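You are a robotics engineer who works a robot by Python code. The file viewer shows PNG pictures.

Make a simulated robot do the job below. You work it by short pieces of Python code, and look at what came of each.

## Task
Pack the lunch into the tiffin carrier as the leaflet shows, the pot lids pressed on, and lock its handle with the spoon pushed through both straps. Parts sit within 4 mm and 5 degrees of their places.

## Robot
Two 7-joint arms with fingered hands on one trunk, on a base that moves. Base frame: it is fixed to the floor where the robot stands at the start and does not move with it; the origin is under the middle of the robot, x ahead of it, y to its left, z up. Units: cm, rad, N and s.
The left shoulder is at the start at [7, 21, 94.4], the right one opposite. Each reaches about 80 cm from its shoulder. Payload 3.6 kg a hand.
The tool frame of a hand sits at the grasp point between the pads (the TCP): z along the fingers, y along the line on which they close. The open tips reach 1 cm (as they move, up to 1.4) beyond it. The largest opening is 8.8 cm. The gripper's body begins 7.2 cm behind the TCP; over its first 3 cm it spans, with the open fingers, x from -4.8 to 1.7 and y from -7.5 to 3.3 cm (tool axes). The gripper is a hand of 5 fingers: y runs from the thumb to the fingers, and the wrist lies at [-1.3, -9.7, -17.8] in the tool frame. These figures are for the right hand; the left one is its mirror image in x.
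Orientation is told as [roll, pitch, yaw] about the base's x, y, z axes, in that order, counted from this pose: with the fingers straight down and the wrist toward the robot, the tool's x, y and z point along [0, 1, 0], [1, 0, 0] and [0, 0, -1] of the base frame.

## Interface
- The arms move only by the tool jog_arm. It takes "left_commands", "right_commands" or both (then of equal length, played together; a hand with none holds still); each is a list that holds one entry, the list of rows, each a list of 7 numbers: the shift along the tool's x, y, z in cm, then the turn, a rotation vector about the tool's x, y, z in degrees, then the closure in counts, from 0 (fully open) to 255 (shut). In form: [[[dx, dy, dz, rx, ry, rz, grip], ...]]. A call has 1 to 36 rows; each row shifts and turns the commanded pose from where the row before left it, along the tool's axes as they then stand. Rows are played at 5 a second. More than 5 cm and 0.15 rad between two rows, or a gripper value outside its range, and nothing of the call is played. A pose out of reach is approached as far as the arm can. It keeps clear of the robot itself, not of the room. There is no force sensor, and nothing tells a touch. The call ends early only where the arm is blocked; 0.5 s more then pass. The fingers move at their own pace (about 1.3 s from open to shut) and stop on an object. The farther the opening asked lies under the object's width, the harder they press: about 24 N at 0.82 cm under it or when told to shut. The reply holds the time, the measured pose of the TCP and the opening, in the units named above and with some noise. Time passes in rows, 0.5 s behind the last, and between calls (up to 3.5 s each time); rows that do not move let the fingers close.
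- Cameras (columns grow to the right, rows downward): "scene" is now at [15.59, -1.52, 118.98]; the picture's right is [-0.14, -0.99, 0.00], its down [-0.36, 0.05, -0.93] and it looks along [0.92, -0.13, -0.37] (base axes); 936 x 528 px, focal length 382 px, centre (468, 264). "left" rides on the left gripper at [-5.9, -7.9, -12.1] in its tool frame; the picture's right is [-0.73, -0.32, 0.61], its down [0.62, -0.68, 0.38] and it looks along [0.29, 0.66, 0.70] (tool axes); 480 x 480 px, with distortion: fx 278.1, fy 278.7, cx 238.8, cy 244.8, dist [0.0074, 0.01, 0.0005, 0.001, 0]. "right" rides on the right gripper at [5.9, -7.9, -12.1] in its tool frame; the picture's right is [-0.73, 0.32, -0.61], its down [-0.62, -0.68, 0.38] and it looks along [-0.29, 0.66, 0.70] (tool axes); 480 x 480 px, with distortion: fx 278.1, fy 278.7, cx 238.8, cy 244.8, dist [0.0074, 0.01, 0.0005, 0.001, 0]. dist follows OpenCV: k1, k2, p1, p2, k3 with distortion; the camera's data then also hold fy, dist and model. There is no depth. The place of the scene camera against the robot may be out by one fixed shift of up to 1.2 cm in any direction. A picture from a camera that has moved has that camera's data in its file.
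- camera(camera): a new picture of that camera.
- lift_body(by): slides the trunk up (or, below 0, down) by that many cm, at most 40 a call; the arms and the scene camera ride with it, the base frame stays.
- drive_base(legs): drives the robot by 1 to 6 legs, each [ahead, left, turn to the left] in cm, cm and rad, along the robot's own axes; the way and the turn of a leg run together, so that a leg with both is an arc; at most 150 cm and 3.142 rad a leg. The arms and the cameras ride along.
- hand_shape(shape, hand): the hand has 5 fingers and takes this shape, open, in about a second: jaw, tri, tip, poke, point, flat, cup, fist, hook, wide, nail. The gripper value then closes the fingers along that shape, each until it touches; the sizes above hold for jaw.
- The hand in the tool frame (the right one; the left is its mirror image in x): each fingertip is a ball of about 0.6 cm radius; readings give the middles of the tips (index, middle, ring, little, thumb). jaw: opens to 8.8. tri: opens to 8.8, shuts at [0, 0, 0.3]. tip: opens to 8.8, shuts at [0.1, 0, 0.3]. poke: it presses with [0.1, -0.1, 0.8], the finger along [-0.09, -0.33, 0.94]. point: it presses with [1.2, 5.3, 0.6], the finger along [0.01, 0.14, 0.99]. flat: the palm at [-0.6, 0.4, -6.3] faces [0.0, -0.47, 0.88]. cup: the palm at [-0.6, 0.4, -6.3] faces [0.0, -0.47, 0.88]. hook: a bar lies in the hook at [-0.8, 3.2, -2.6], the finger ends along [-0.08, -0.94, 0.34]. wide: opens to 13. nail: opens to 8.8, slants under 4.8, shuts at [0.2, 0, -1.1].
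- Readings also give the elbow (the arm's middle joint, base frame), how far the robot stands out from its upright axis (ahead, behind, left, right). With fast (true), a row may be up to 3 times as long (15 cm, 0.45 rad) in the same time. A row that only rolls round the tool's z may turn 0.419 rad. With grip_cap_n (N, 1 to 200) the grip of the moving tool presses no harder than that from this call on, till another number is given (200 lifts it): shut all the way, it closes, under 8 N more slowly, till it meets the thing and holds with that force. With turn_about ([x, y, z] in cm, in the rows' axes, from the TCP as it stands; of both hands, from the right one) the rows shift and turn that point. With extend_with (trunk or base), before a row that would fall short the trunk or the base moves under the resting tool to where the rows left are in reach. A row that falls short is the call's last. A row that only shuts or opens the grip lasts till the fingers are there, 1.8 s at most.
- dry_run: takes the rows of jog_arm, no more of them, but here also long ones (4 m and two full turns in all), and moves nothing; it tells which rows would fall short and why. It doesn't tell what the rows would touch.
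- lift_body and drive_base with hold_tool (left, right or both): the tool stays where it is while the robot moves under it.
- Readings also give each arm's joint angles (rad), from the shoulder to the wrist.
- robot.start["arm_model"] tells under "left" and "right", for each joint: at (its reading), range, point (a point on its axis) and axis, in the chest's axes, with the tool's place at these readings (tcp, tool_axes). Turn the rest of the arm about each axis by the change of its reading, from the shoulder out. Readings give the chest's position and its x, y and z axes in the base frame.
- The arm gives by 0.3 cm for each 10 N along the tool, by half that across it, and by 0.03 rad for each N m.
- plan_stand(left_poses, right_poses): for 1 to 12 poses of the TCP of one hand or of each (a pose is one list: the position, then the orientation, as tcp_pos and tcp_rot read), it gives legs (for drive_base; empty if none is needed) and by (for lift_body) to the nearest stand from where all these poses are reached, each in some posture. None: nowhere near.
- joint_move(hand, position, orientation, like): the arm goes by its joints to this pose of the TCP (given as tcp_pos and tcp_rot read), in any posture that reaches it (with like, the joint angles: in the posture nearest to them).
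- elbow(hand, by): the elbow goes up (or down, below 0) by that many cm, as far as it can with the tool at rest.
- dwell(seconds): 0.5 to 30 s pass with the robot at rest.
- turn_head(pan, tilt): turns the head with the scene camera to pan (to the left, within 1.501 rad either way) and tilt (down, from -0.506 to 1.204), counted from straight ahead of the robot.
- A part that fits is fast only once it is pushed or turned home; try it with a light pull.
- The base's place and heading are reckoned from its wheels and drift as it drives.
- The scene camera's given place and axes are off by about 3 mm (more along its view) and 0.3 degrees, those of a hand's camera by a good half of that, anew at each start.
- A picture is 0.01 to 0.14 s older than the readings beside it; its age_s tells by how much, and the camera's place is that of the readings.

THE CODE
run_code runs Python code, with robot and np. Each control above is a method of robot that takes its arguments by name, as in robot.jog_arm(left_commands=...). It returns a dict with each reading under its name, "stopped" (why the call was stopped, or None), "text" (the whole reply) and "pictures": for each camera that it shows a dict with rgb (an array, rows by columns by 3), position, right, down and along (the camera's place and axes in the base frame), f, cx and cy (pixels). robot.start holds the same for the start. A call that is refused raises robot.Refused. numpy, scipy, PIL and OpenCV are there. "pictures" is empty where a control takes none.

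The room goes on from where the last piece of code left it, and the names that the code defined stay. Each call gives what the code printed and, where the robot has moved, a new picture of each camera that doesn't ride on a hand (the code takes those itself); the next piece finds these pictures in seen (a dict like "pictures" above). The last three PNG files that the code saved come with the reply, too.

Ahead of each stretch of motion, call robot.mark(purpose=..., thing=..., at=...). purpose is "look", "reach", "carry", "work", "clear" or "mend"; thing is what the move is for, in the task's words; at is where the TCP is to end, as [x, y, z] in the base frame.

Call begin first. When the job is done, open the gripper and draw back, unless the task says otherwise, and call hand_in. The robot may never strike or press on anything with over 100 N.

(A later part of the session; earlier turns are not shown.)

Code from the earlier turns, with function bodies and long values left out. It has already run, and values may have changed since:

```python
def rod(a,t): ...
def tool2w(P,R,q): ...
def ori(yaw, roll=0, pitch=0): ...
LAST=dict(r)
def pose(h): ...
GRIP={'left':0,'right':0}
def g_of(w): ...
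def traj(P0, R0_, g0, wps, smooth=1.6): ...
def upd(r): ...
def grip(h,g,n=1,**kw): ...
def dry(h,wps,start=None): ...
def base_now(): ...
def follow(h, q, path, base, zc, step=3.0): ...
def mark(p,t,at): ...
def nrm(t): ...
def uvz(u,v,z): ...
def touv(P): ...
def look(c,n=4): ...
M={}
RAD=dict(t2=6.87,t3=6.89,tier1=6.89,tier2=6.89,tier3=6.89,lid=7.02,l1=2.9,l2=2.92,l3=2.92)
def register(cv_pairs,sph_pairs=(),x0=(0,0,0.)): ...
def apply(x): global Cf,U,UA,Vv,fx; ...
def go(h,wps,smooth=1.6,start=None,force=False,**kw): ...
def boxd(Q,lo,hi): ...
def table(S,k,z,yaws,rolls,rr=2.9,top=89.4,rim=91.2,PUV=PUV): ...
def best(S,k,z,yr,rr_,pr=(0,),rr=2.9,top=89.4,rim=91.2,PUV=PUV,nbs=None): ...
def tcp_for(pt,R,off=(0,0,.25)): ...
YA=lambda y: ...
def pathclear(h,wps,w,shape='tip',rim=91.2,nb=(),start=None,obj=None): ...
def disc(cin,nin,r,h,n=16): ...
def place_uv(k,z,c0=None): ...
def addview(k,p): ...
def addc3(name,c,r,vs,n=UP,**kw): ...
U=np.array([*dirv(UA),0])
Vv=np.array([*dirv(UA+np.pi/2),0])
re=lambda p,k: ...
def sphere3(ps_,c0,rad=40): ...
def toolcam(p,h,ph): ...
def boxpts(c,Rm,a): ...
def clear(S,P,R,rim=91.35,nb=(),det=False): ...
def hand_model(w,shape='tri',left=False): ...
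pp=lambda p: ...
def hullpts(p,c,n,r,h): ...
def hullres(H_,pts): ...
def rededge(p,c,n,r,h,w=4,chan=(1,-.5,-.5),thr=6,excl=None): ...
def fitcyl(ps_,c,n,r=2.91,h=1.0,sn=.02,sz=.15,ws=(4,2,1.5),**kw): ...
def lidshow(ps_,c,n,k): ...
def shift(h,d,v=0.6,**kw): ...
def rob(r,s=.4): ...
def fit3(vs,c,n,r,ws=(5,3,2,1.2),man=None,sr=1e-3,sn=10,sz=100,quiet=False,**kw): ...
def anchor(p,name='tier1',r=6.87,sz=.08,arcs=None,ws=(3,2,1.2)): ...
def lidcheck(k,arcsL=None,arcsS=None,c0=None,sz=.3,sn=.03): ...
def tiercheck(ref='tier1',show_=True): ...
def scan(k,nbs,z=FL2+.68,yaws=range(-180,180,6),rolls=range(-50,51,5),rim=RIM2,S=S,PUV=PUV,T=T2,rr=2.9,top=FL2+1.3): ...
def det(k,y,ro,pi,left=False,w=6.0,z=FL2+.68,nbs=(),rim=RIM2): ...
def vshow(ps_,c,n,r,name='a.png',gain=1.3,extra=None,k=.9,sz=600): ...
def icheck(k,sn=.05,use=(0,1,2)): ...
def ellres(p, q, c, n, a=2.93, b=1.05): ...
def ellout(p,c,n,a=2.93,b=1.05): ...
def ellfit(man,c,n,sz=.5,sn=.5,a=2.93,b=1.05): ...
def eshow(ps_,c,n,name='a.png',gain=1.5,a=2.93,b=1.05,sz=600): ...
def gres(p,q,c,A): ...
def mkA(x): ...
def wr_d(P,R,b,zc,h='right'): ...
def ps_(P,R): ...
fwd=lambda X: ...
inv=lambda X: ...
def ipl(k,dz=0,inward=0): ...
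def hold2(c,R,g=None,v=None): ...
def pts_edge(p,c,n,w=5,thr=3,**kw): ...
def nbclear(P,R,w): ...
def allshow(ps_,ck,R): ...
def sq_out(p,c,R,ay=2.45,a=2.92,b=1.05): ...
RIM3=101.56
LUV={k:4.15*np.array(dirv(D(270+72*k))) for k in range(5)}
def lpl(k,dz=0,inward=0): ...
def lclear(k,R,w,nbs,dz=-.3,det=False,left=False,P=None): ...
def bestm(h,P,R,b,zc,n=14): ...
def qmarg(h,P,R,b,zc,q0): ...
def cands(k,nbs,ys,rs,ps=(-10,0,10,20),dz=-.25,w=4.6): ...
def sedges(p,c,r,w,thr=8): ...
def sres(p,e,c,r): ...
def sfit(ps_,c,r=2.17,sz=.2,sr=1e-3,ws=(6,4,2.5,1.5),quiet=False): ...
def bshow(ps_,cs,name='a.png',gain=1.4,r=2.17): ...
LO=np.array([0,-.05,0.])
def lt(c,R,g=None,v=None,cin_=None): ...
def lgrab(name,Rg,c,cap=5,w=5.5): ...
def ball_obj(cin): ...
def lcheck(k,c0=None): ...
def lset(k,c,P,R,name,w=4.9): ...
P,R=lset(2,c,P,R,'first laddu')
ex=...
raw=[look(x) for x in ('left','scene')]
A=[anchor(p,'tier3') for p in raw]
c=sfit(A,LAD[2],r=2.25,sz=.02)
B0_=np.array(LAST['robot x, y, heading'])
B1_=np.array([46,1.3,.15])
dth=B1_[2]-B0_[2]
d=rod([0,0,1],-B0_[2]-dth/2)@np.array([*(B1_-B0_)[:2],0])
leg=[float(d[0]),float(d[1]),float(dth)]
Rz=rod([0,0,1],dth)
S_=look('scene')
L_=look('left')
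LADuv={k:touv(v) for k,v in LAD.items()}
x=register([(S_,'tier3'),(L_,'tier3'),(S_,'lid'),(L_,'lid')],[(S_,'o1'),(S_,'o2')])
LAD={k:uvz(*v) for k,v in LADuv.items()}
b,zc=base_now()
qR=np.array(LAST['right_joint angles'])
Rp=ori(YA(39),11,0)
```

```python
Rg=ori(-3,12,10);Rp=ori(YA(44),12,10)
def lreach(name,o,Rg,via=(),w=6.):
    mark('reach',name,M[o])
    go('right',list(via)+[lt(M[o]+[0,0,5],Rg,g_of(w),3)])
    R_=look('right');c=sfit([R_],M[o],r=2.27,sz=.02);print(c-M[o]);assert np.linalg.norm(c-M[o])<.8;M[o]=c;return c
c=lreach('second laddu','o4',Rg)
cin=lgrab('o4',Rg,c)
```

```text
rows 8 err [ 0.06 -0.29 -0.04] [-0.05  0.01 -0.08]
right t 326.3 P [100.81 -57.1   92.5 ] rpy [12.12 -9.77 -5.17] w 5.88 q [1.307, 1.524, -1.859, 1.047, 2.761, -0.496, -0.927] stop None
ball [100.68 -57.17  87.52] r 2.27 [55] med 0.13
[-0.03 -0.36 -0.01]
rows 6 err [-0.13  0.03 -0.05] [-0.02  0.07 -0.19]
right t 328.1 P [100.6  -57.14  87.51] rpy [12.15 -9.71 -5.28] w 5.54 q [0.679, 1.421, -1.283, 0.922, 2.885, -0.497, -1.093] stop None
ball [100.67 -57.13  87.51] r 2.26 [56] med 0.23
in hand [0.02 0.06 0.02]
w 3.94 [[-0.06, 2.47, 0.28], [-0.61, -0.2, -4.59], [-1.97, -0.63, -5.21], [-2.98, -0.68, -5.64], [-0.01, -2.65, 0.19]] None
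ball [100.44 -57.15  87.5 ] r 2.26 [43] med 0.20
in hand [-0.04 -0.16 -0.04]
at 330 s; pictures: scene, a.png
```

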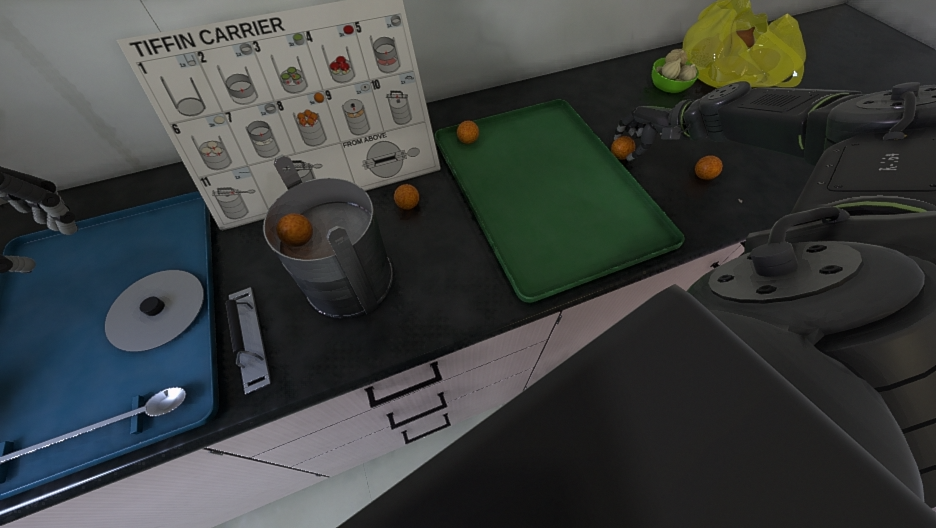

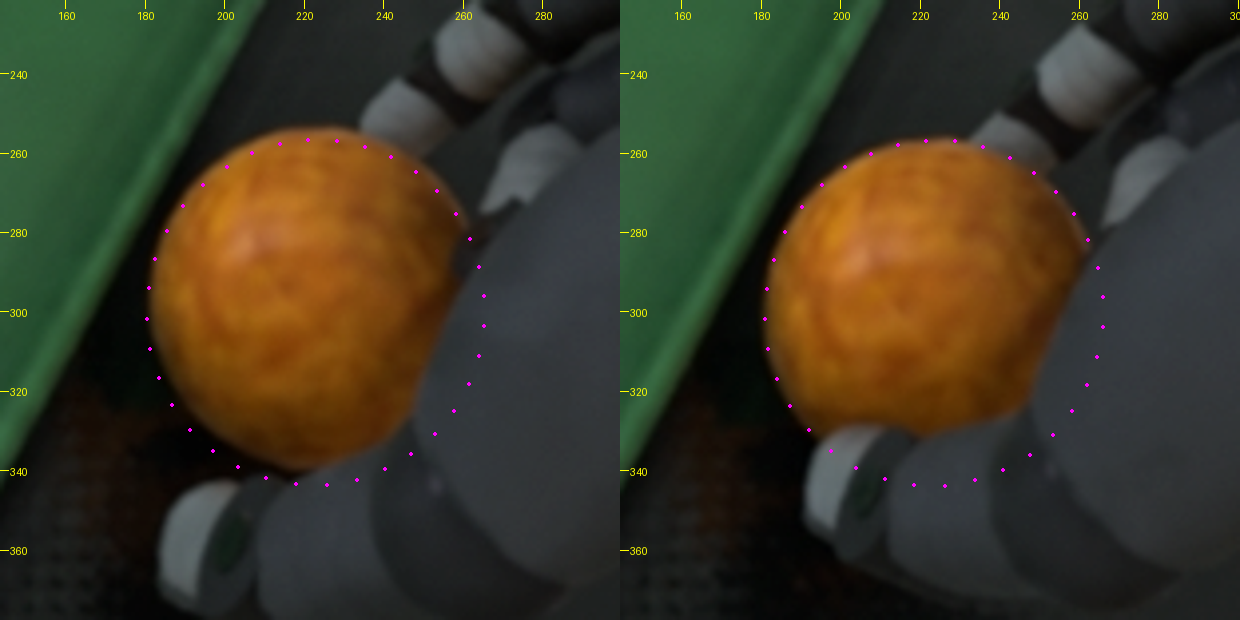

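```python
def lpath(wps,w,obj=True):
    P0,R0_=pose('right');tr=traj(P0,R0_,GRIP['right'],wps);S=hand_model(w,'tip')
    if obj:S=np.vstack([S,ball_obj(cin)])
    cs=[]
    for P,R,g in tr:
        W_=tool2w(P,R,S[:,:3]);cs.append((clear(S,P,R,RIM3),min([(np.linalg.norm(W_-c,axis=1)-S[:,3]-2.22).min() for j,c in LAD.items()]+[9])))
    cs=np.array(cs);print('frame',np.round(cs[:,0],1)[cs[:,0]<3],'balls',np.round(cs[:,1],1)[cs[:,1]<3]);return cs.min(0)
P,R=pose('right')
w=[(P+[0,0,3.5],R,None,1.5),lt((99,-30,94),ori(35,12,10),None,4,cin),lt(uvz(-.5,-12.5,105.2),Rp,None,4,cin),lt(uvz(-.5,-1,105),Rp,None,3,cin),lt(lpl(3,5.3,.8),Rp,None,2.2,cin),lt(lpl(3,1.3,.1),Rp,None,1.5,cin)]
assert lpath(w,4.0).min()>.15
mark('carry','second laddu',w[-1][0])
go('right',w)
c,V,P,R=lcheck(3)
```

```text
frame [1.8 1.4 2.7 2.4 1.6 0.8 0.5 0.5] balls [2.5 1.9 1.1 0.7 0.6]
rows 25 err [-0.15  0.31 -0.  ] [ 0.16 -0.17  0.15]
right t 335.7 P [ 92.27   5.5  100.13] rpy [ 12.13 -10.    55.19] w 3.83 q [1.014, 0.792, -1.152, 2.084, 1.096, -0.92, 0.461] stop None
anchor [ 0.04  0.01 -0.09] anchor [ 0.16 -0.05 -0.02] anchor [-0.13 -0.06 -0.06] 
kin [-0.02  0.26  1.3 ]
ball [92.22  5.32 99.93] r 2.25 [34, 47, 33] med 0.59
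seen [-0.02  0.24  1.09]
at 336 s; pictures: scene, a.png
```

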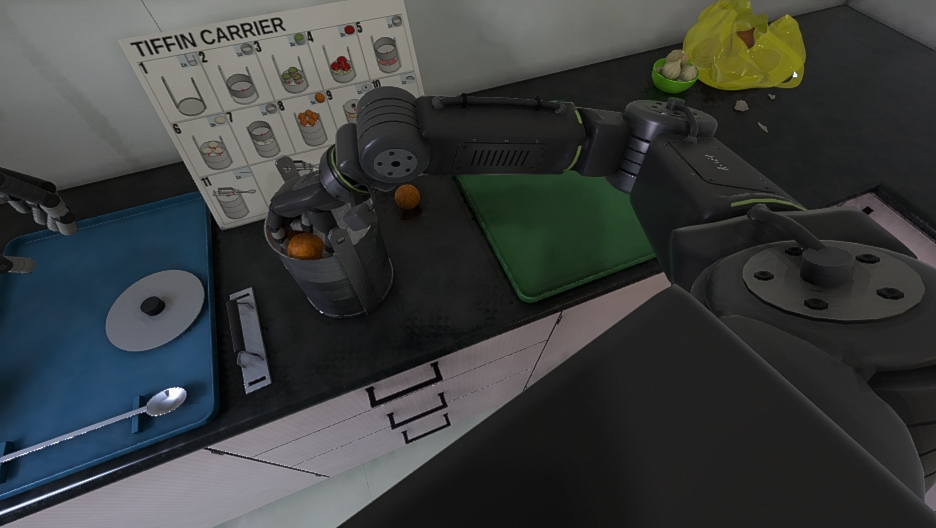

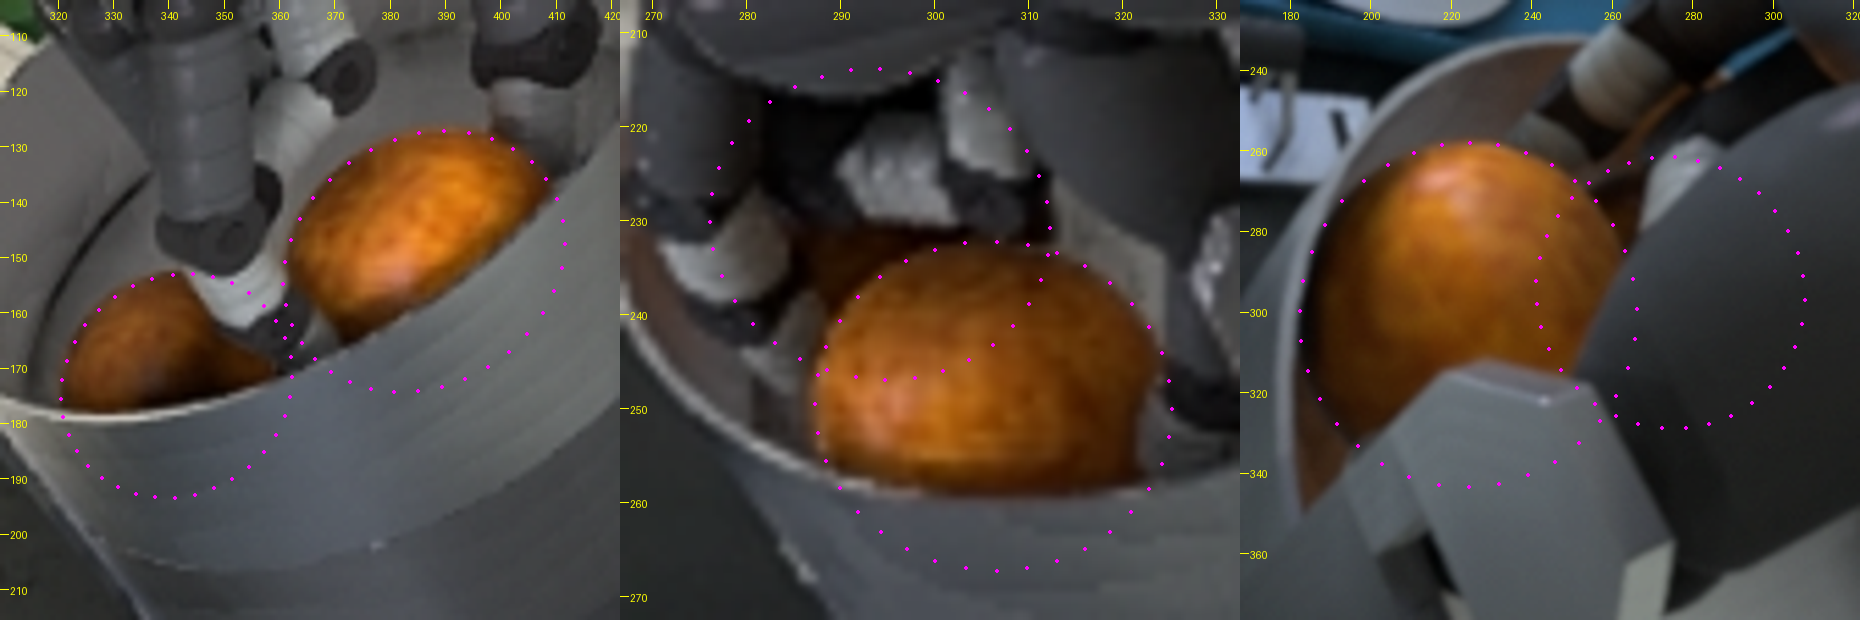

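```python
P,R=lset(3,c+[0,0,.07],P,R,'second laddu',w=4.75)
RL_=2.2;print('L1 nb2',cands(1,[2],range(48,65,4),range(-21,-5,3),(10,15,20,25))[:5]);RL_=2.15
b,zc=base_now();qR=np.array(LAST['right_joint angles'])
Rp=ori(YA(54),-13,20)
ex=[(P+[0,0,3.5],R,None,1.5),(P+[0,0,5.6]+.5*U-.8*Vv,R,None,2.2),(uvz(-.5,-2,105),R,None,3),(uvz(1,-12.5,104.5),R,None,4)]
for yaw in (-10,5,20):
    Rg=ori(yaw,-13,20)
    w=ex+[lt(M['o2']+[-1,0,5],Rg),lt(M['o2'],Rg),lt(M['o2']+[-1,0,5],Rg),lt(uvz(2,-12.5,105.2),Rp),lt(lpl(1,5.7,1),Rp),lt(lpl(1),Rp)]
    f=follow('right',qR,[pose('right')]+[x[:2] for x in w],b,zc);W_=tool2w(*lt(M['o2'],Rg)[:2],hand_model(6,'tip')[:,:3])
    print(yaw,round(wr_d(w[5][0],Rg,b,zc),1),f[:2],np.round(f[2],2),'maxy',(W_[:,1]+hand_model(6,'tip')[:,3]).max().round(1),dry('right',w).split('\n')[0][:140])
```

```text
rows 4 err [-0.37 -0.13  0.28] [ 0.01 -0.08  0.07]
right t 336.8 P [91.98  5.13 99.21] rpy [ 12.07 -10.06  55.27] w 3.75 q [0.99, 0.801, -1.159, 2.075, 1.086, -0.894, 0.442] stop None
w 4.8 [[-0.07, 3.06, 0.4], [-0.73, -0.31, -3.97], [-2.14, -0.62, -4.84], [-3.1, -0.63, -5.41], [-0.03, -3.1, 0.18]] None
anchor [ 0.03  0.01 -0.05] anchor [ 0.14 -0.08 -0.02] anchor [-0.05  0.03 -0.12] 
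kin [0. 0. 0.]
ball [92.2   4.93 98.77] r 2.25 [33, 39, 19] med 0.58
seen [-0.13 -0.13 -0.07]
L1 nb2 [(0.86, 52, -15, 25), (0.82, 52, -12, 25), (0.78, 56, -12, 20), (0.76, 56, -12, 25), (0.76, 52, -18, 25)]
-10 52.2 (np.float64(0.01), np.float64(0.42)) [ 1.11  0.89 -1.34  1.96  0.99 -0.56  0.05] maxy -18.2 every row is in reach
5 52.3 (np.float64(0.01), np.float64(0.42)) [ 1.07  0.89 -1.29  1.96  1.   -0.59  0.02] maxy -21.5 every row is in reach
20 53.7 (np.float64(0.01), np.float64(0.42)) [ 0.99  0.87 -1.19  1.96  1.01 -0.64 -0.03] maxy -25.2 every row is in reach
at 338 s; pictures: scene, a.png
```

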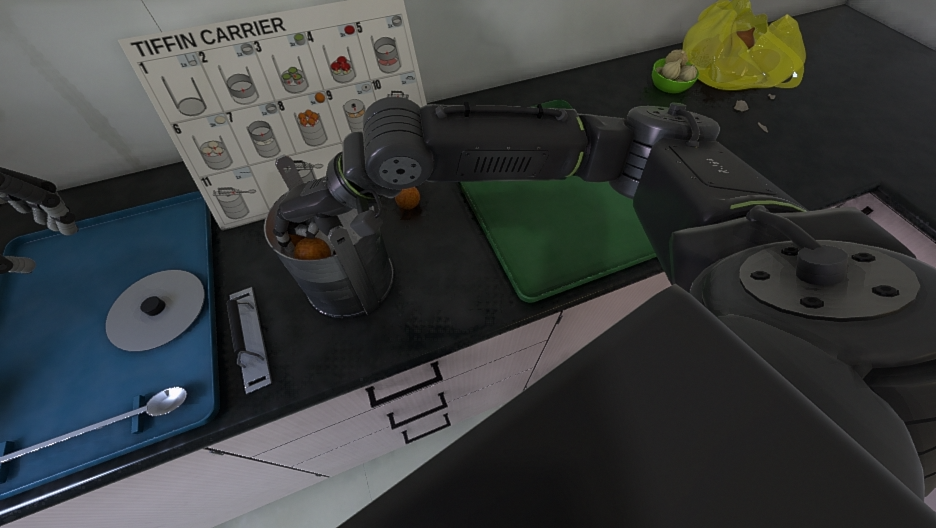

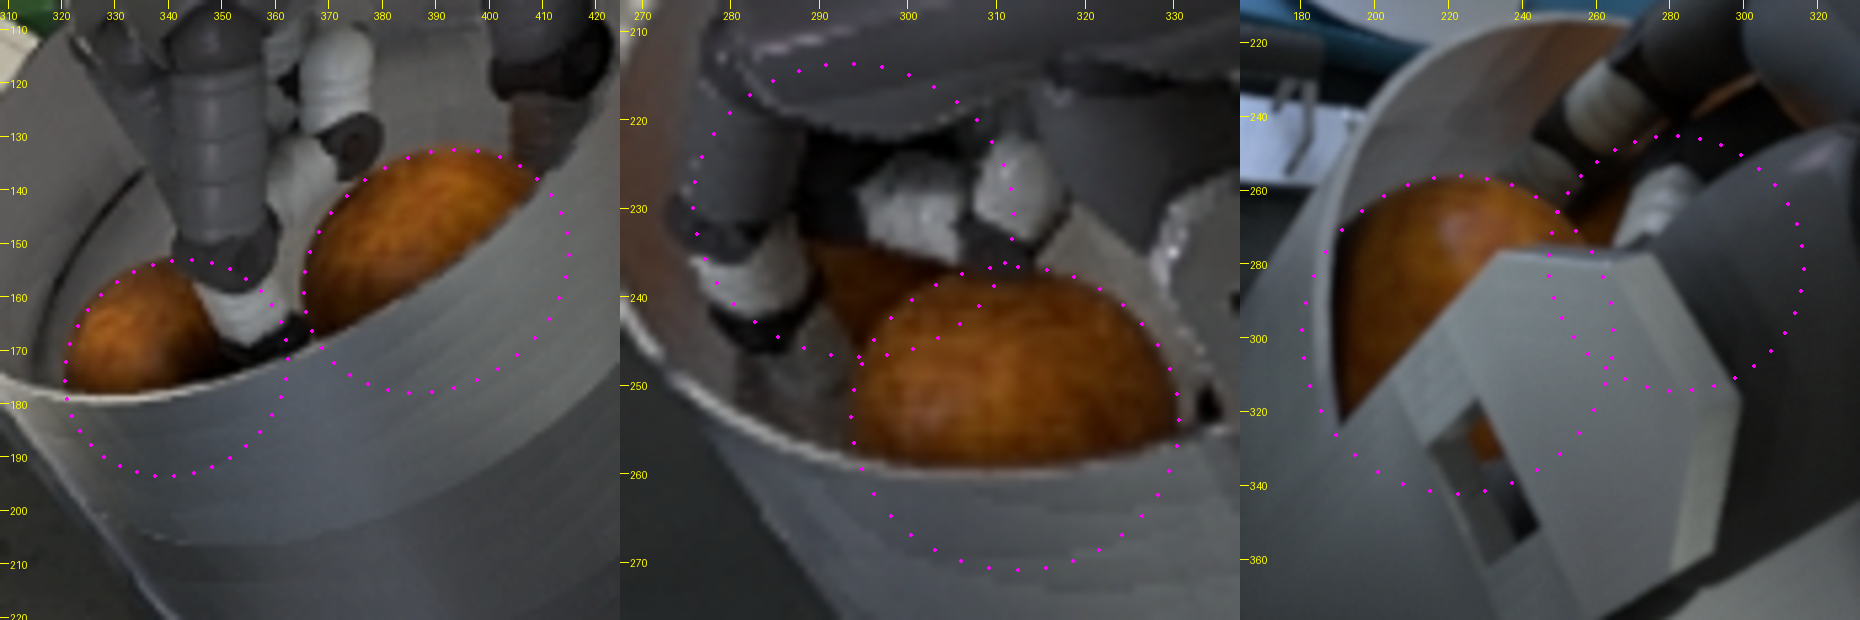

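```python
Rg=ori(24,-13,20)
via=ex+[(np.array([108,-26,98.]),ori(35,-8,17),g_of(6),4.5)]
print(lpath(via,4.8,obj=False))
c=lreach('third laddu','o2',Rg,via)
raw=[look(x) for x in ('left','scene')];A=[anchor(p,'tier3') for p in raw];print()
for k in LAD:LAD[k]=sfit(A,LAD[k],r=2.25,sz=.02,ws=(3,2,1.5));print(k,touv(LAD[k])-touv(lpl(k)))
bshow(A,list(LAD.values()),name='b.png',r=2.25)
cin=lgrab('o2',Rg,c)
```

```text
frame [0.7 0.7 1.1 1.6 2.6 2.4 2.2 2.9] balls [-0.1  0.2  1.   2.5]
[ 0.7  -0.09]
rows 18 err [ 0.03 -0.06  0.11] [-0.24  0.1  -0.08]
right t 343.2 P [117.96 -29.93  93.07] rpy [-13.98 -19.26  28.66] w 6.19 q [0.888, 1.009, -1.026, 1.237, 1.169, -0.4, -0.166] stop None
ball [118.02 -30.01  87.95] r 2.27 [72] med 0.12
[ 0.13 -0.11  0.  ]
anchor [ 0.26 -0.04 -0.13] anchor [ 0.17 -0.07 -0.04] 
ball [97.09  6.22 98.78] r 2.25 [40, 56] med 0.63
2 [ 0.05  0.01 -0.06]
ball [92.22  5.   98.76] r 2.25 [34, 36] med 0.36
3 [-0.09 -0.08 -0.08]
rows 6 err [0.05 0.22 0.15] [-0.09  0.04  0.03]
right t 344.7 P [118.11 -29.77  88.14] rpy [-13.86 -19.39  28.73] w 5.61 q [0.843, 0.929, -1.047, 1.1, 1.272, -0.297, -0.311] stop None
ball [117.91 -29.93  87.95] r 2.26 [43] med 0.20
in hand [-0.02 -0.31  0.1 ]
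w 3.92 [[0.02, 2.44, 0.3], [-0.73, -0.36, -4.53], [-2.18, -0.62, -5.14], [-2.94, -0.8, -5.62], [-0.02, -2.96, 0.22]] None
ball [117.96 -29.91  87.95] r 2.26 [44] med 0.20
in hand [-0.   -0.25  0.11]
at 346 s; pictures: scene, b.png, a.png
```

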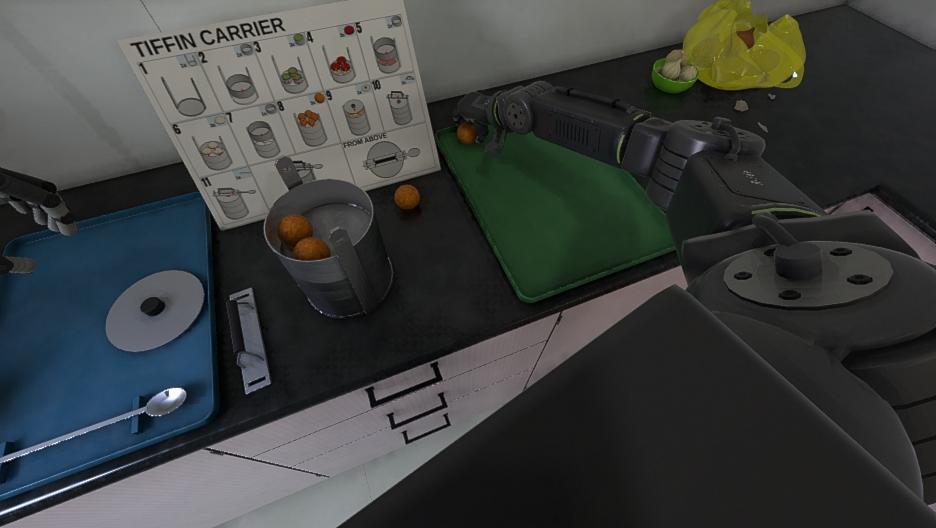

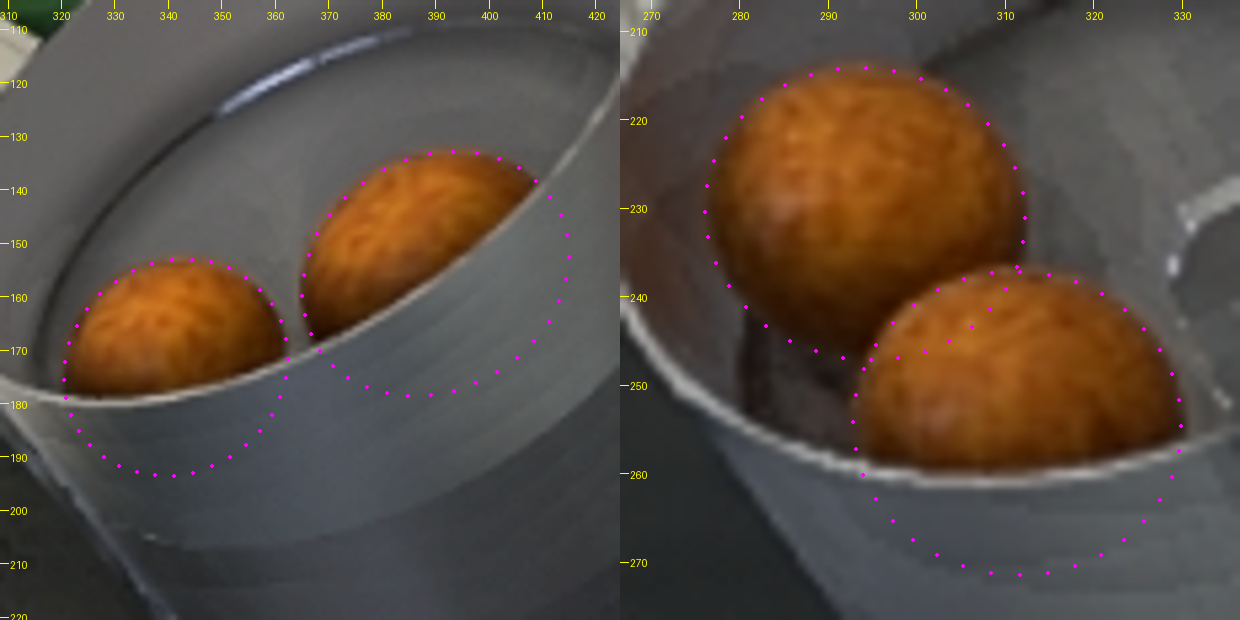

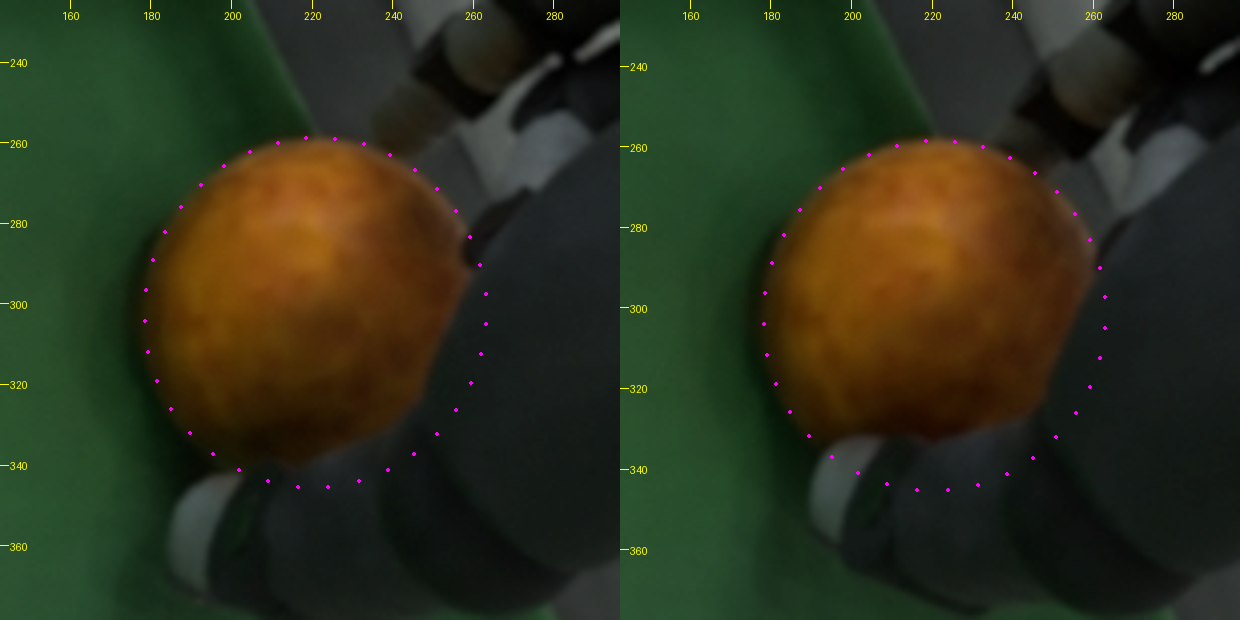

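```python
P,R=pose('right')
w=[(P+[-.5,0,3],R,None,1.5),lt((108,-23,97),ori(45,-13,20),None,4,cin),lt(uvz(1.5,-11.5,105.2),Rp,None,4,cin),lt(lpl(1,6.2,1.4)-2*Vv,Rp,None,3,cin),lt(lpl(1,4.3,.5),Rp,None,2,cin),lt(lpl(1,1.3,.1),Rp,None,1.5,cin)]
assert lpath(w,4.0).min()>.15
mark('carry','third laddu',w[-1][0])
go('right',w)
c,V,P,R=lcheck(1)
```

```text
frame [1.6 1.4 1.9 1.4 0.7 0.5 0.5] balls [2.3 1.2 0.7 0.5]
rows 18 err [-0.16 -0.18  0.09] [-0.04 -0.08  0.14]
right t 351.4 P [ 99.34   2.05 100.41] rpy [-13.9  -19.45  71.98] w 3.89 q [0.956, 0.862, -1.096, 2.002, 1.018, -0.714, -0.045] stop None
anchor [ 0.1  -0.07 -0.11] anchor [ 0.16 -0.07 -0.03] anchor [ 0.1  -0.01 -0.2 ] 
kin [-0.29 -0.11  1.39]
ball [ 99.46   1.83 100.1 ] r 2.25 [41, 61, 38] med 0.75
seen [-0.15 -0.16  1.26]
at 351 s; pictures: scene, a.png
```

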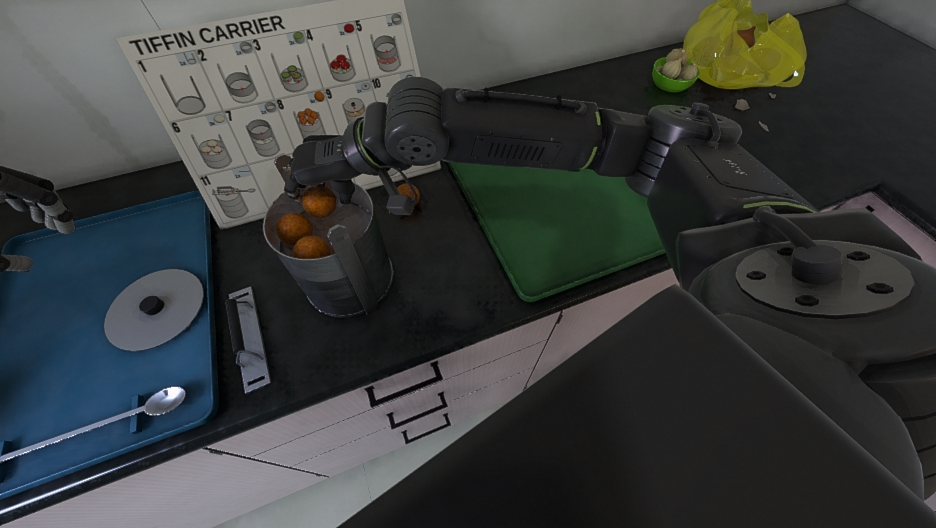

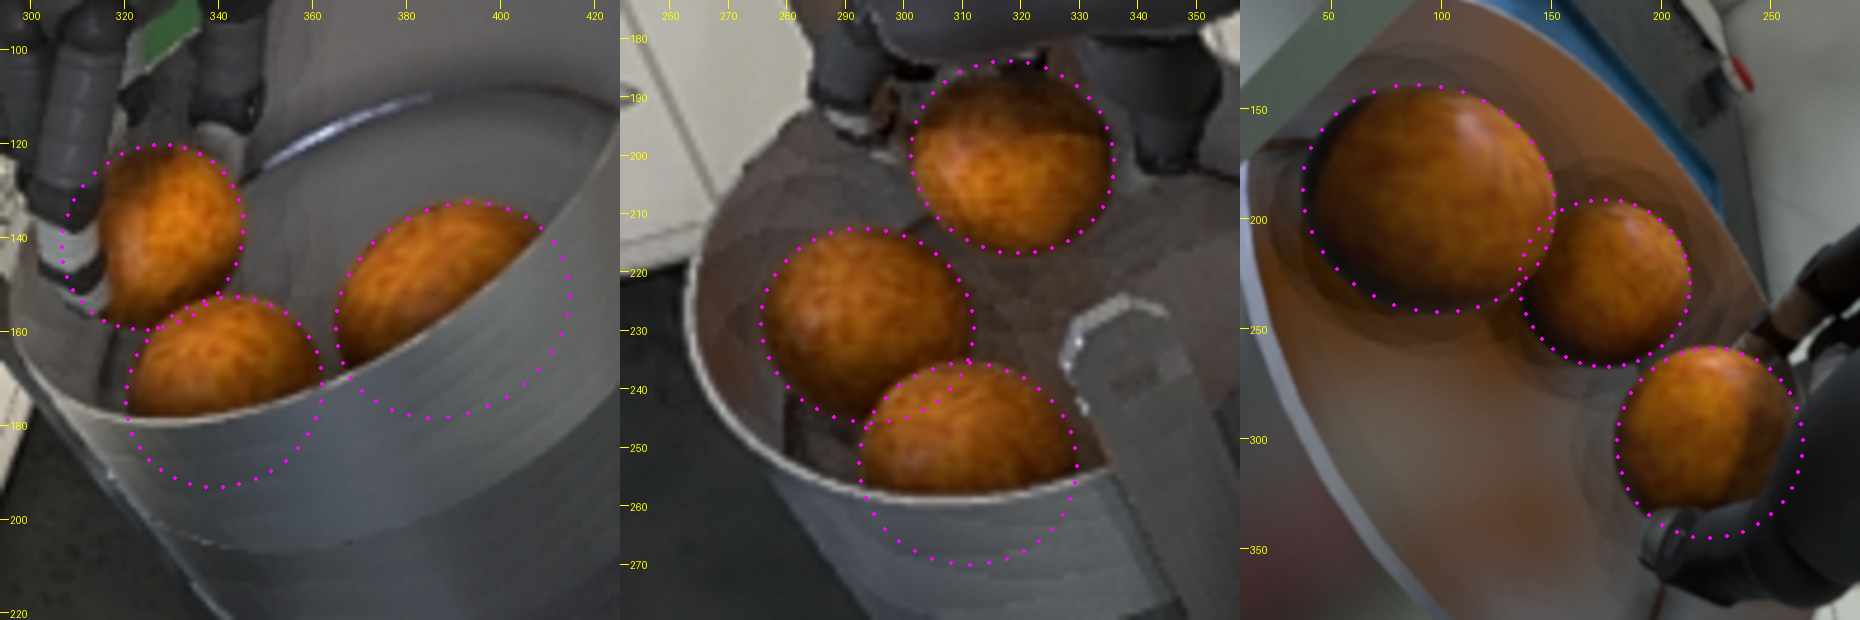

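```python
P,R=lset(1,c+[0,0,.03],P,R,'third laddu',w=4.8)
RL_=2.2;print('L0 nb1',cands(0,[1,3],range(-20,1,4),range(-16,1,4),(0,5,10,15,20))[:8]);RL_=2.15
b,zc=base_now();qR=np.array(LAST['right_joint angles'])
ex=[(P+[0,0,3.2]-.2*U,R,None,1.5),(P+[0,0,5.6]-1.2*U-1*Vv,R,None,2.2),(uvz(1.5,-12,104.5),R,None,4)]
for Rp_ in ((-11,-6,10),(-8,-4,15),(-12,-12,5)):
  Rp=ori(YA(Rp_[0]),*Rp_[1:])
  for yaw in (-45,-25):
    Rg=ori(yaw,*Rp_[1:])
    w=ex+[((95,-40,98),ori(10,-8,12)),lt(M['o5']+[0,0,5],Rg),lt(M['o5'],Rg),lt(M['o5']+[0,0,4],Rg),lt((98,-35,94),ori(-10,*Rp_[1:])),lt(uvz(1,-12.5,105.2),Rp),lt(lpl(0,5.7,.6),Rp),lt(lpl(0),Rp)]
    f=follow('right',qR,[pose('right')]+[x[:2] for x in w],b,zc)
    print(Rp_,yaw,round(wr_d(w[5][0],Rg,b,zc),1),f[:2],np.round(f[2],2),dry('right',w).split('\n')[0][:140])
```

```text
rows 4 err [0.04 0.02 0.02] [ 0.15 -0.01 -0.1 ]
right t 352.5 P [99.5   2.26 99.11] rpy [-13.86 -19.59  71.86] w 3.9 q [0.934, 0.848, -1.105, 1.981, 0.997, -0.691, -0.052] stop None
w 4.93 [[0.06, 2.9, 0.37], [-0.65, -0.22, -3.98], [-2.05, -0.61, -4.89], [-3.07, -0.52, -5.33], [0.19, -3.04, 0.33]] None
anchor [ 0.09 -0.08 -0.1 ] anchor [ 0.17 -0.07 -0.02] anchor [ 0.1   0.02 -0.15] 
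kin [0. 0. 0.]
ball [99.59  2.12 98.77] r 2.25 [34, 47, 27] med 0.65
seen [ 0.04  0.09 -0.07]
L0 nb1 [(0.57, -16, -12, 5), (0.5, -20, -12, 5), (0.5, -20, -16, 5), (0.48, -12, -8, 5), (0.47, -16, -8, 5), (0.47, -16, -16, 5), (0.46, -16, -16, 0), (0.46, -20, -8, 5)]
(-11, -6, 10) -45 50.9 (np.float64(0.02), np.float64(0.03)) [ 1.9   0.5  -2.2   2.16  0.74 -1.35  1.97] every row is in reach
(-11, -6, 10) -25 52.7 (np.float64(0.02), np.float64(0.03)) [ 1.9   0.5  -2.2   2.16  0.74 -1.35  1.97] every row is in reach
(-8, -4, 15) -45 50.3 (np.float64(0.02), np.float64(0.03)) [ 1.86  0.55 -2.21  2.22  0.57 -1.37  2.  ] every row is in reach
(-8, -4, 15) -25 52.5 (np.float64(0.02), np.float64(0.03)) [ 1.86  0.55 -2.21  2.22  0.57 -1.37  2.  ] every row is in reach
(-12, -12, 5) -45 51.5 (np.float64(0.02), np.float64(0.03)) [ 1.96  0.4  -2.23  2.08  0.94 -1.33  1.89] every row is in reach
(-12, -12, 5) -25 52.3 (np.float64(0.02), np.float64(0.03)) [ 1.96  0.4  -2.23  2.08  0.94 -1.33  1.89] every row is in reach
at 354 s; pictures: scene, a.png
```

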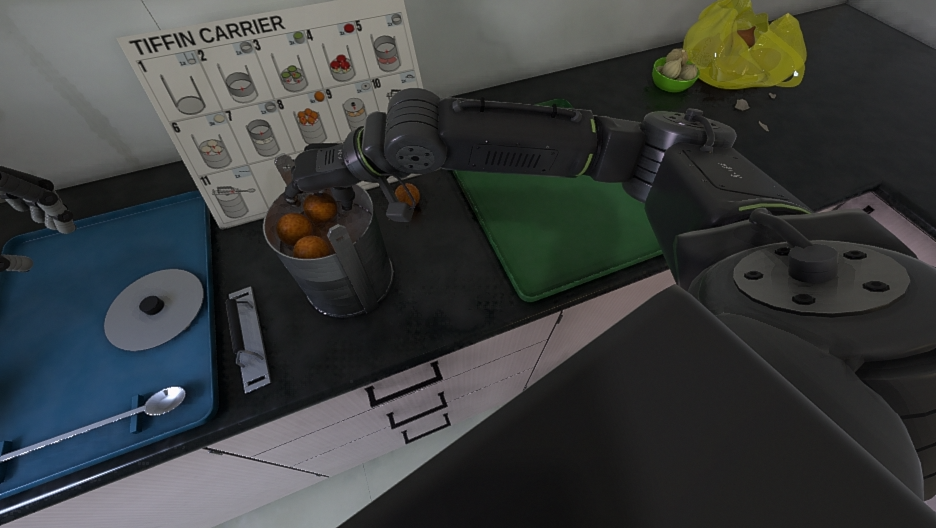

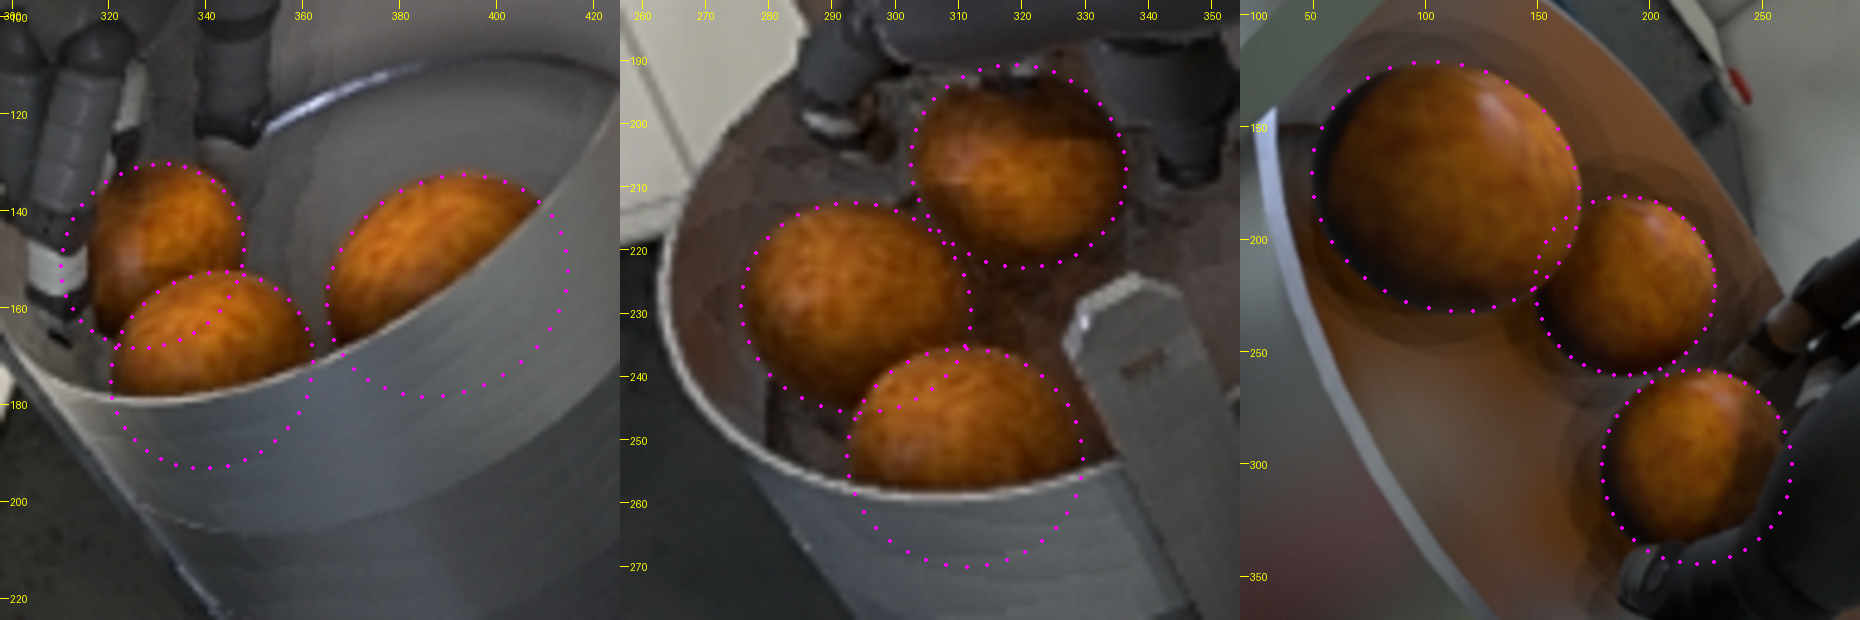

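```python
import inspect
print(LO,LUV,RIM3)
Rg=ori(-35,-12,5)
w=ex+[((95,-40,98),ori(10,-8,12),None,5),lt(M['o5']+[0,0,5],Rg,g_of(6),3),lt(M['o5'],Rg)]
print(dry('right',w))
S_=look('scene')
from PIL import Image
Image.fromarray(S_['rgb']).save('s.png')
```

```text
[ 0.   -0.05  0.  ] {0: array([-0.  , -4.15]), 1: array([ 3.95, -1.28]), 2: array([2.44, 3.36]), 3: array([-2.44,  3.36]), 4: array([-3.95, -1.28])} 101.56
every row is in reach
right fingertips at the last pose, as now bent (base frame): [[91.1, -70.0, 87.2], [88.3, -67.9, 91.3], [87.3, -68.6, 92.4], [86.8, -69.3, 93.2], [86.2, -66.6, 86.7]]
at 354 s; pictures: scene, s.png
```

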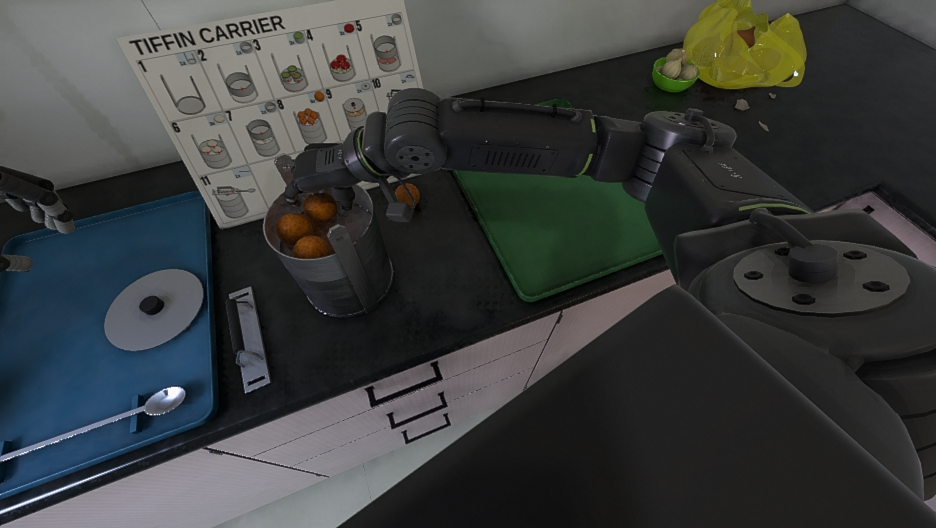

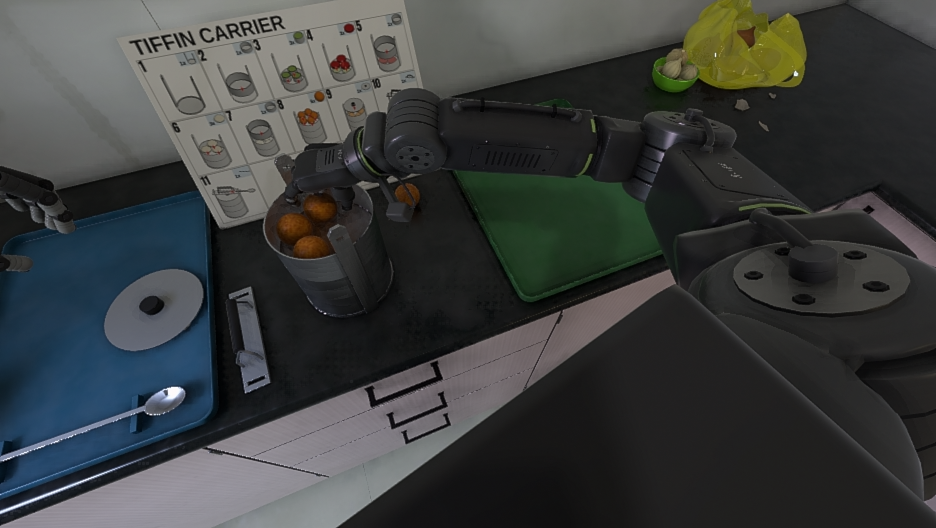

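```python
print(lpath(ex,4.9,obj=False))
for y,ro,pi in [(-12,-12,5),(-11,-6,10),(-14,-12,10),(-8,-10,5)]:
    print(y,ro,pi,lclear(0,ori(YA(y),ro,pi),4.8,[1],dz=-.25,det=True))
print(LAST.keys())
```

```text
frame [0.5 0.6 1.4 1.7 1.2 2.9] balls [-0.2 -0.   0.8  2.5]
[ 0.55 -0.16]
-12 -12 5 {'wall': 0.53, 'near': 0.83, 'far': 3.71, 1: 0.32, 'at1': [0.4, 3.2, -1.0]}
-11 -6 10 {'wall': 0.39, 'near': 0.45, 'far': 4.12, 1: 0.53, 'at1': [0.4, 3.2, -1.0]}
-14 -12 10 {'wall': 0.61, 'near': -0.05, 'far': 3.93, 1: 0.48, 'at1': [0.4, 3.2, -1.0]}
-8 -10 5 {'wall': 0.44, 'near': 0.93, 'far': 3.69, 1: 0.18, 'at1': [0.4, 3.2, -1.0]}
dict_keys(['stopped', 'text', 'clock', 'left_tcp_pos', 'left_tcp_rot', 'left_grip_width', 'left_shape', 'left_fingertips', 'left_joint angles', 'left_elbow', 'right_tcp_pos', 'right_tcp_rot', 'right_grip_width', 'right_shape', 'right_fingertips', 'right_joint angles', 'right_elbow', 'trunk travel left (down, up)', 'robot x, y, heading', 'stands out', 'chest position', 'chest axes', 'head pan, tilt', 'pictures', "left joints allow a turn about the tool's z of", 'right hand out of reach, approached as far as the arm can', "right joints allow a turn about the tool's z of"])
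at 354 s; pictures: none, as the robot has not moved
```

```python
Rg=ori(-32,-9,8);Rp=ori(YA(-11),-9,8)
print(lclear(0,Rp,4.8,[1],dz=-.25,det=True))
print(dry('right',ex+[((95,-40,98),ori(10,-8,12),None,5),lt(M['o5']+[0,0,5],Rg,g_of(6),3),lt(M['o5'],Rg),lt(M['o5']+[0,0,4],Rg),(uvz(0,-12,105.2),Rp),lt(lpl(0,5.5,.8),Rp),lt(lpl(0),Rp)]))
mark('clear','third laddu',ex[-1][0])
go('right',ex,start=(P,R))
c=lreach('fourth laddu','o5',Rg,[((95,-40,98),ori(10,-8,12),None,4.8)])
S_=look('scene');A_=[anchor(S_,'tier3'),anchor(look('left'),'tier3')]
for k in LAD:
    c_=sfit(A_,LAD[k],r=2.25,sz=.05,ws=(4,2.5,1.5));print(k,touv(c_)-touv(lpl(k)))
bshow(A_,list(LAD.values()),r=2.25)
```

```text
{'wall': 0.48, 'near': 0.42, 'far': 3.91, 1: 0.4, 'at1': [0.4, 3.2, -1.0]}
every row is in reach
right fingertips at the last pose, as now bent (base frame): [[99.4, -1.4, 98.8], [95.6, -1.7, 102.7], [95.2, -3.0, 103.7], [95.2, -3.9, 104.4], [93.4, -1.7, 98.0]]
rows 8 err [0.12 0.08 0.07] [0.1  0.05 0.1 ]
right t 356.3 P [ 99.92  -8.87 104.57] rpy [-13.8  -19.66  71.95] w 4.87 q [0.969, 1.183, -1.011, 2.03, 1.51, -0.651, -0.429] stop None
rows 20 err [-0.22 -0.01 -0.1 ] [ 0.04  0.22 -0.06]
right t 361.7 P [ 88.55 -68.5   92.44] rpy [ -9.16  -7.69 -30.79] w 6.22 q [0.829, 1.799, -1.553, 1.372, 0.944, -0.276, 0.974] stop None
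ball [ 88.75 -68.68  87.53] r 2.27 [72] med 0.11
[ 0.02 -0.21 -0.  ]
anchor [ 0.16 -0.07 -0.04] anchor [ 0.03 -0.11 -0.16] ball [97.12  6.18 98.7 ] r 2.25 [54, 27] med 0.56
2 [ 0.07 -0.04 -0.14]
ball [92.21  5.   98.76] r 2.25 [36, 33] med 0.37
3 [-0.1  -0.07 -0.08]
ball [99.51  2.17 98.8 ] r 2.25 [59, 50] med 0.76
1 [-0.03  0.16 -0.04]
at 362 s; pictures: scene, a.png
```

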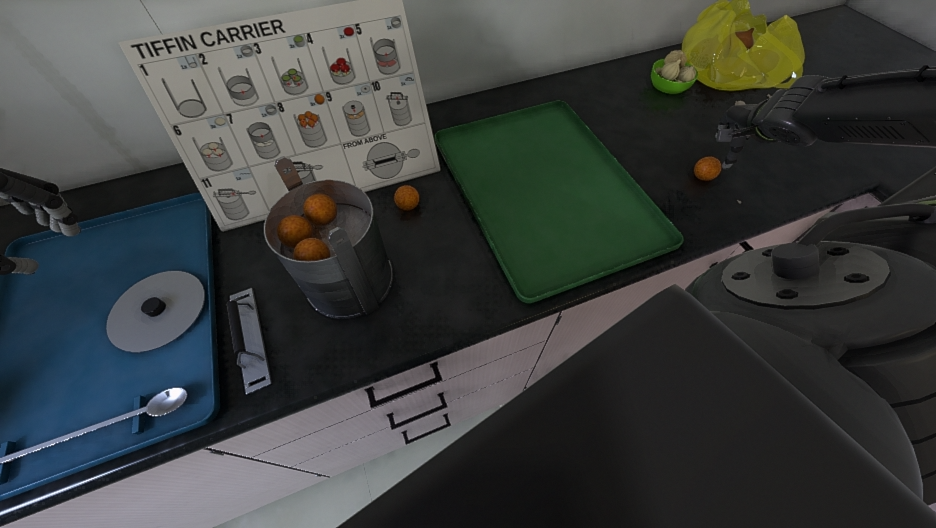

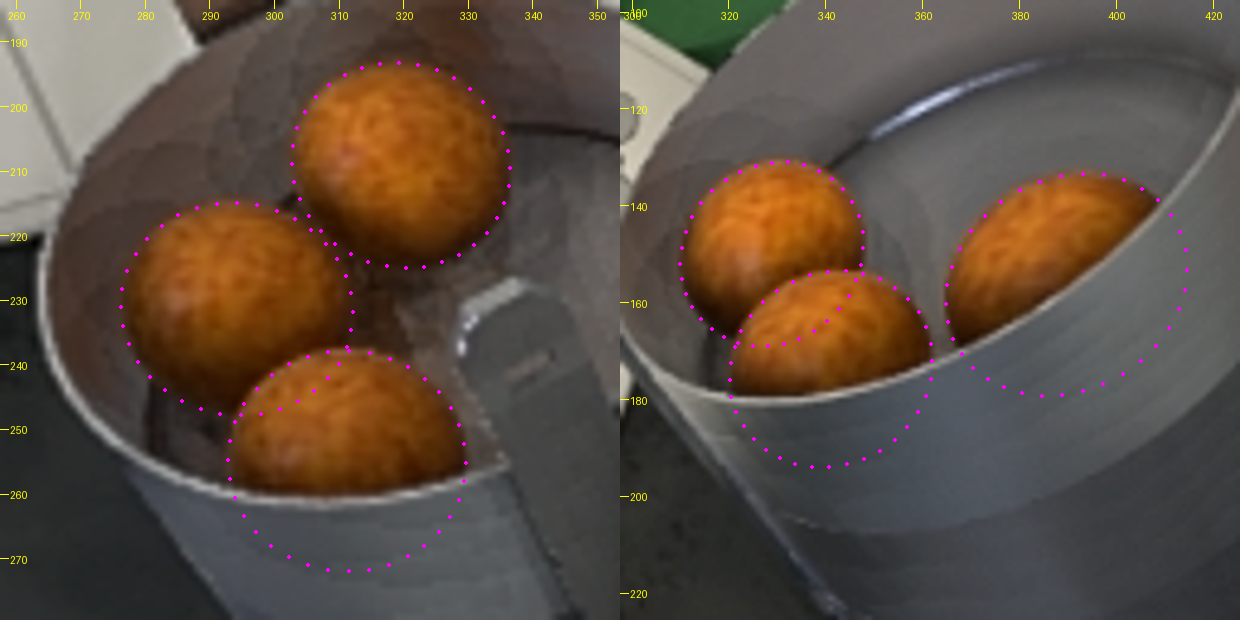

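```python
cin=lgrab('o5',Rg,c)
```

```text
rows 6 err [ 0.19 -0.15 -0.16] [ 0.01 -0.25  0.07]
right t 363.4 P [ 88.98 -68.85  87.41] rpy [ -8.95  -8.11 -30.69] w 5.67 q [0.915, 1.679, -1.745, 1.244, 0.651, -0.194, 1.3] stop None
ball [ 88.84 -68.64  87.52] r 2.26 [48] med 0.20
in hand [ 0.09 -0.21 -0.16]
w 3.95 [[-0.01, 2.5, 0.31], [-0.76, -0.28, -4.44], [-2.16, -0.62, -5.0], [-2.94, -0.75, -5.38], [-0.07, -2.69, 0.21]] None
ball [ 88.91 -68.61  87.52] r 2.26 [46] med 0.12
in hand [ 0.17 -0.16 -0.16]
at 365 s; pictures: scene, a.png
```

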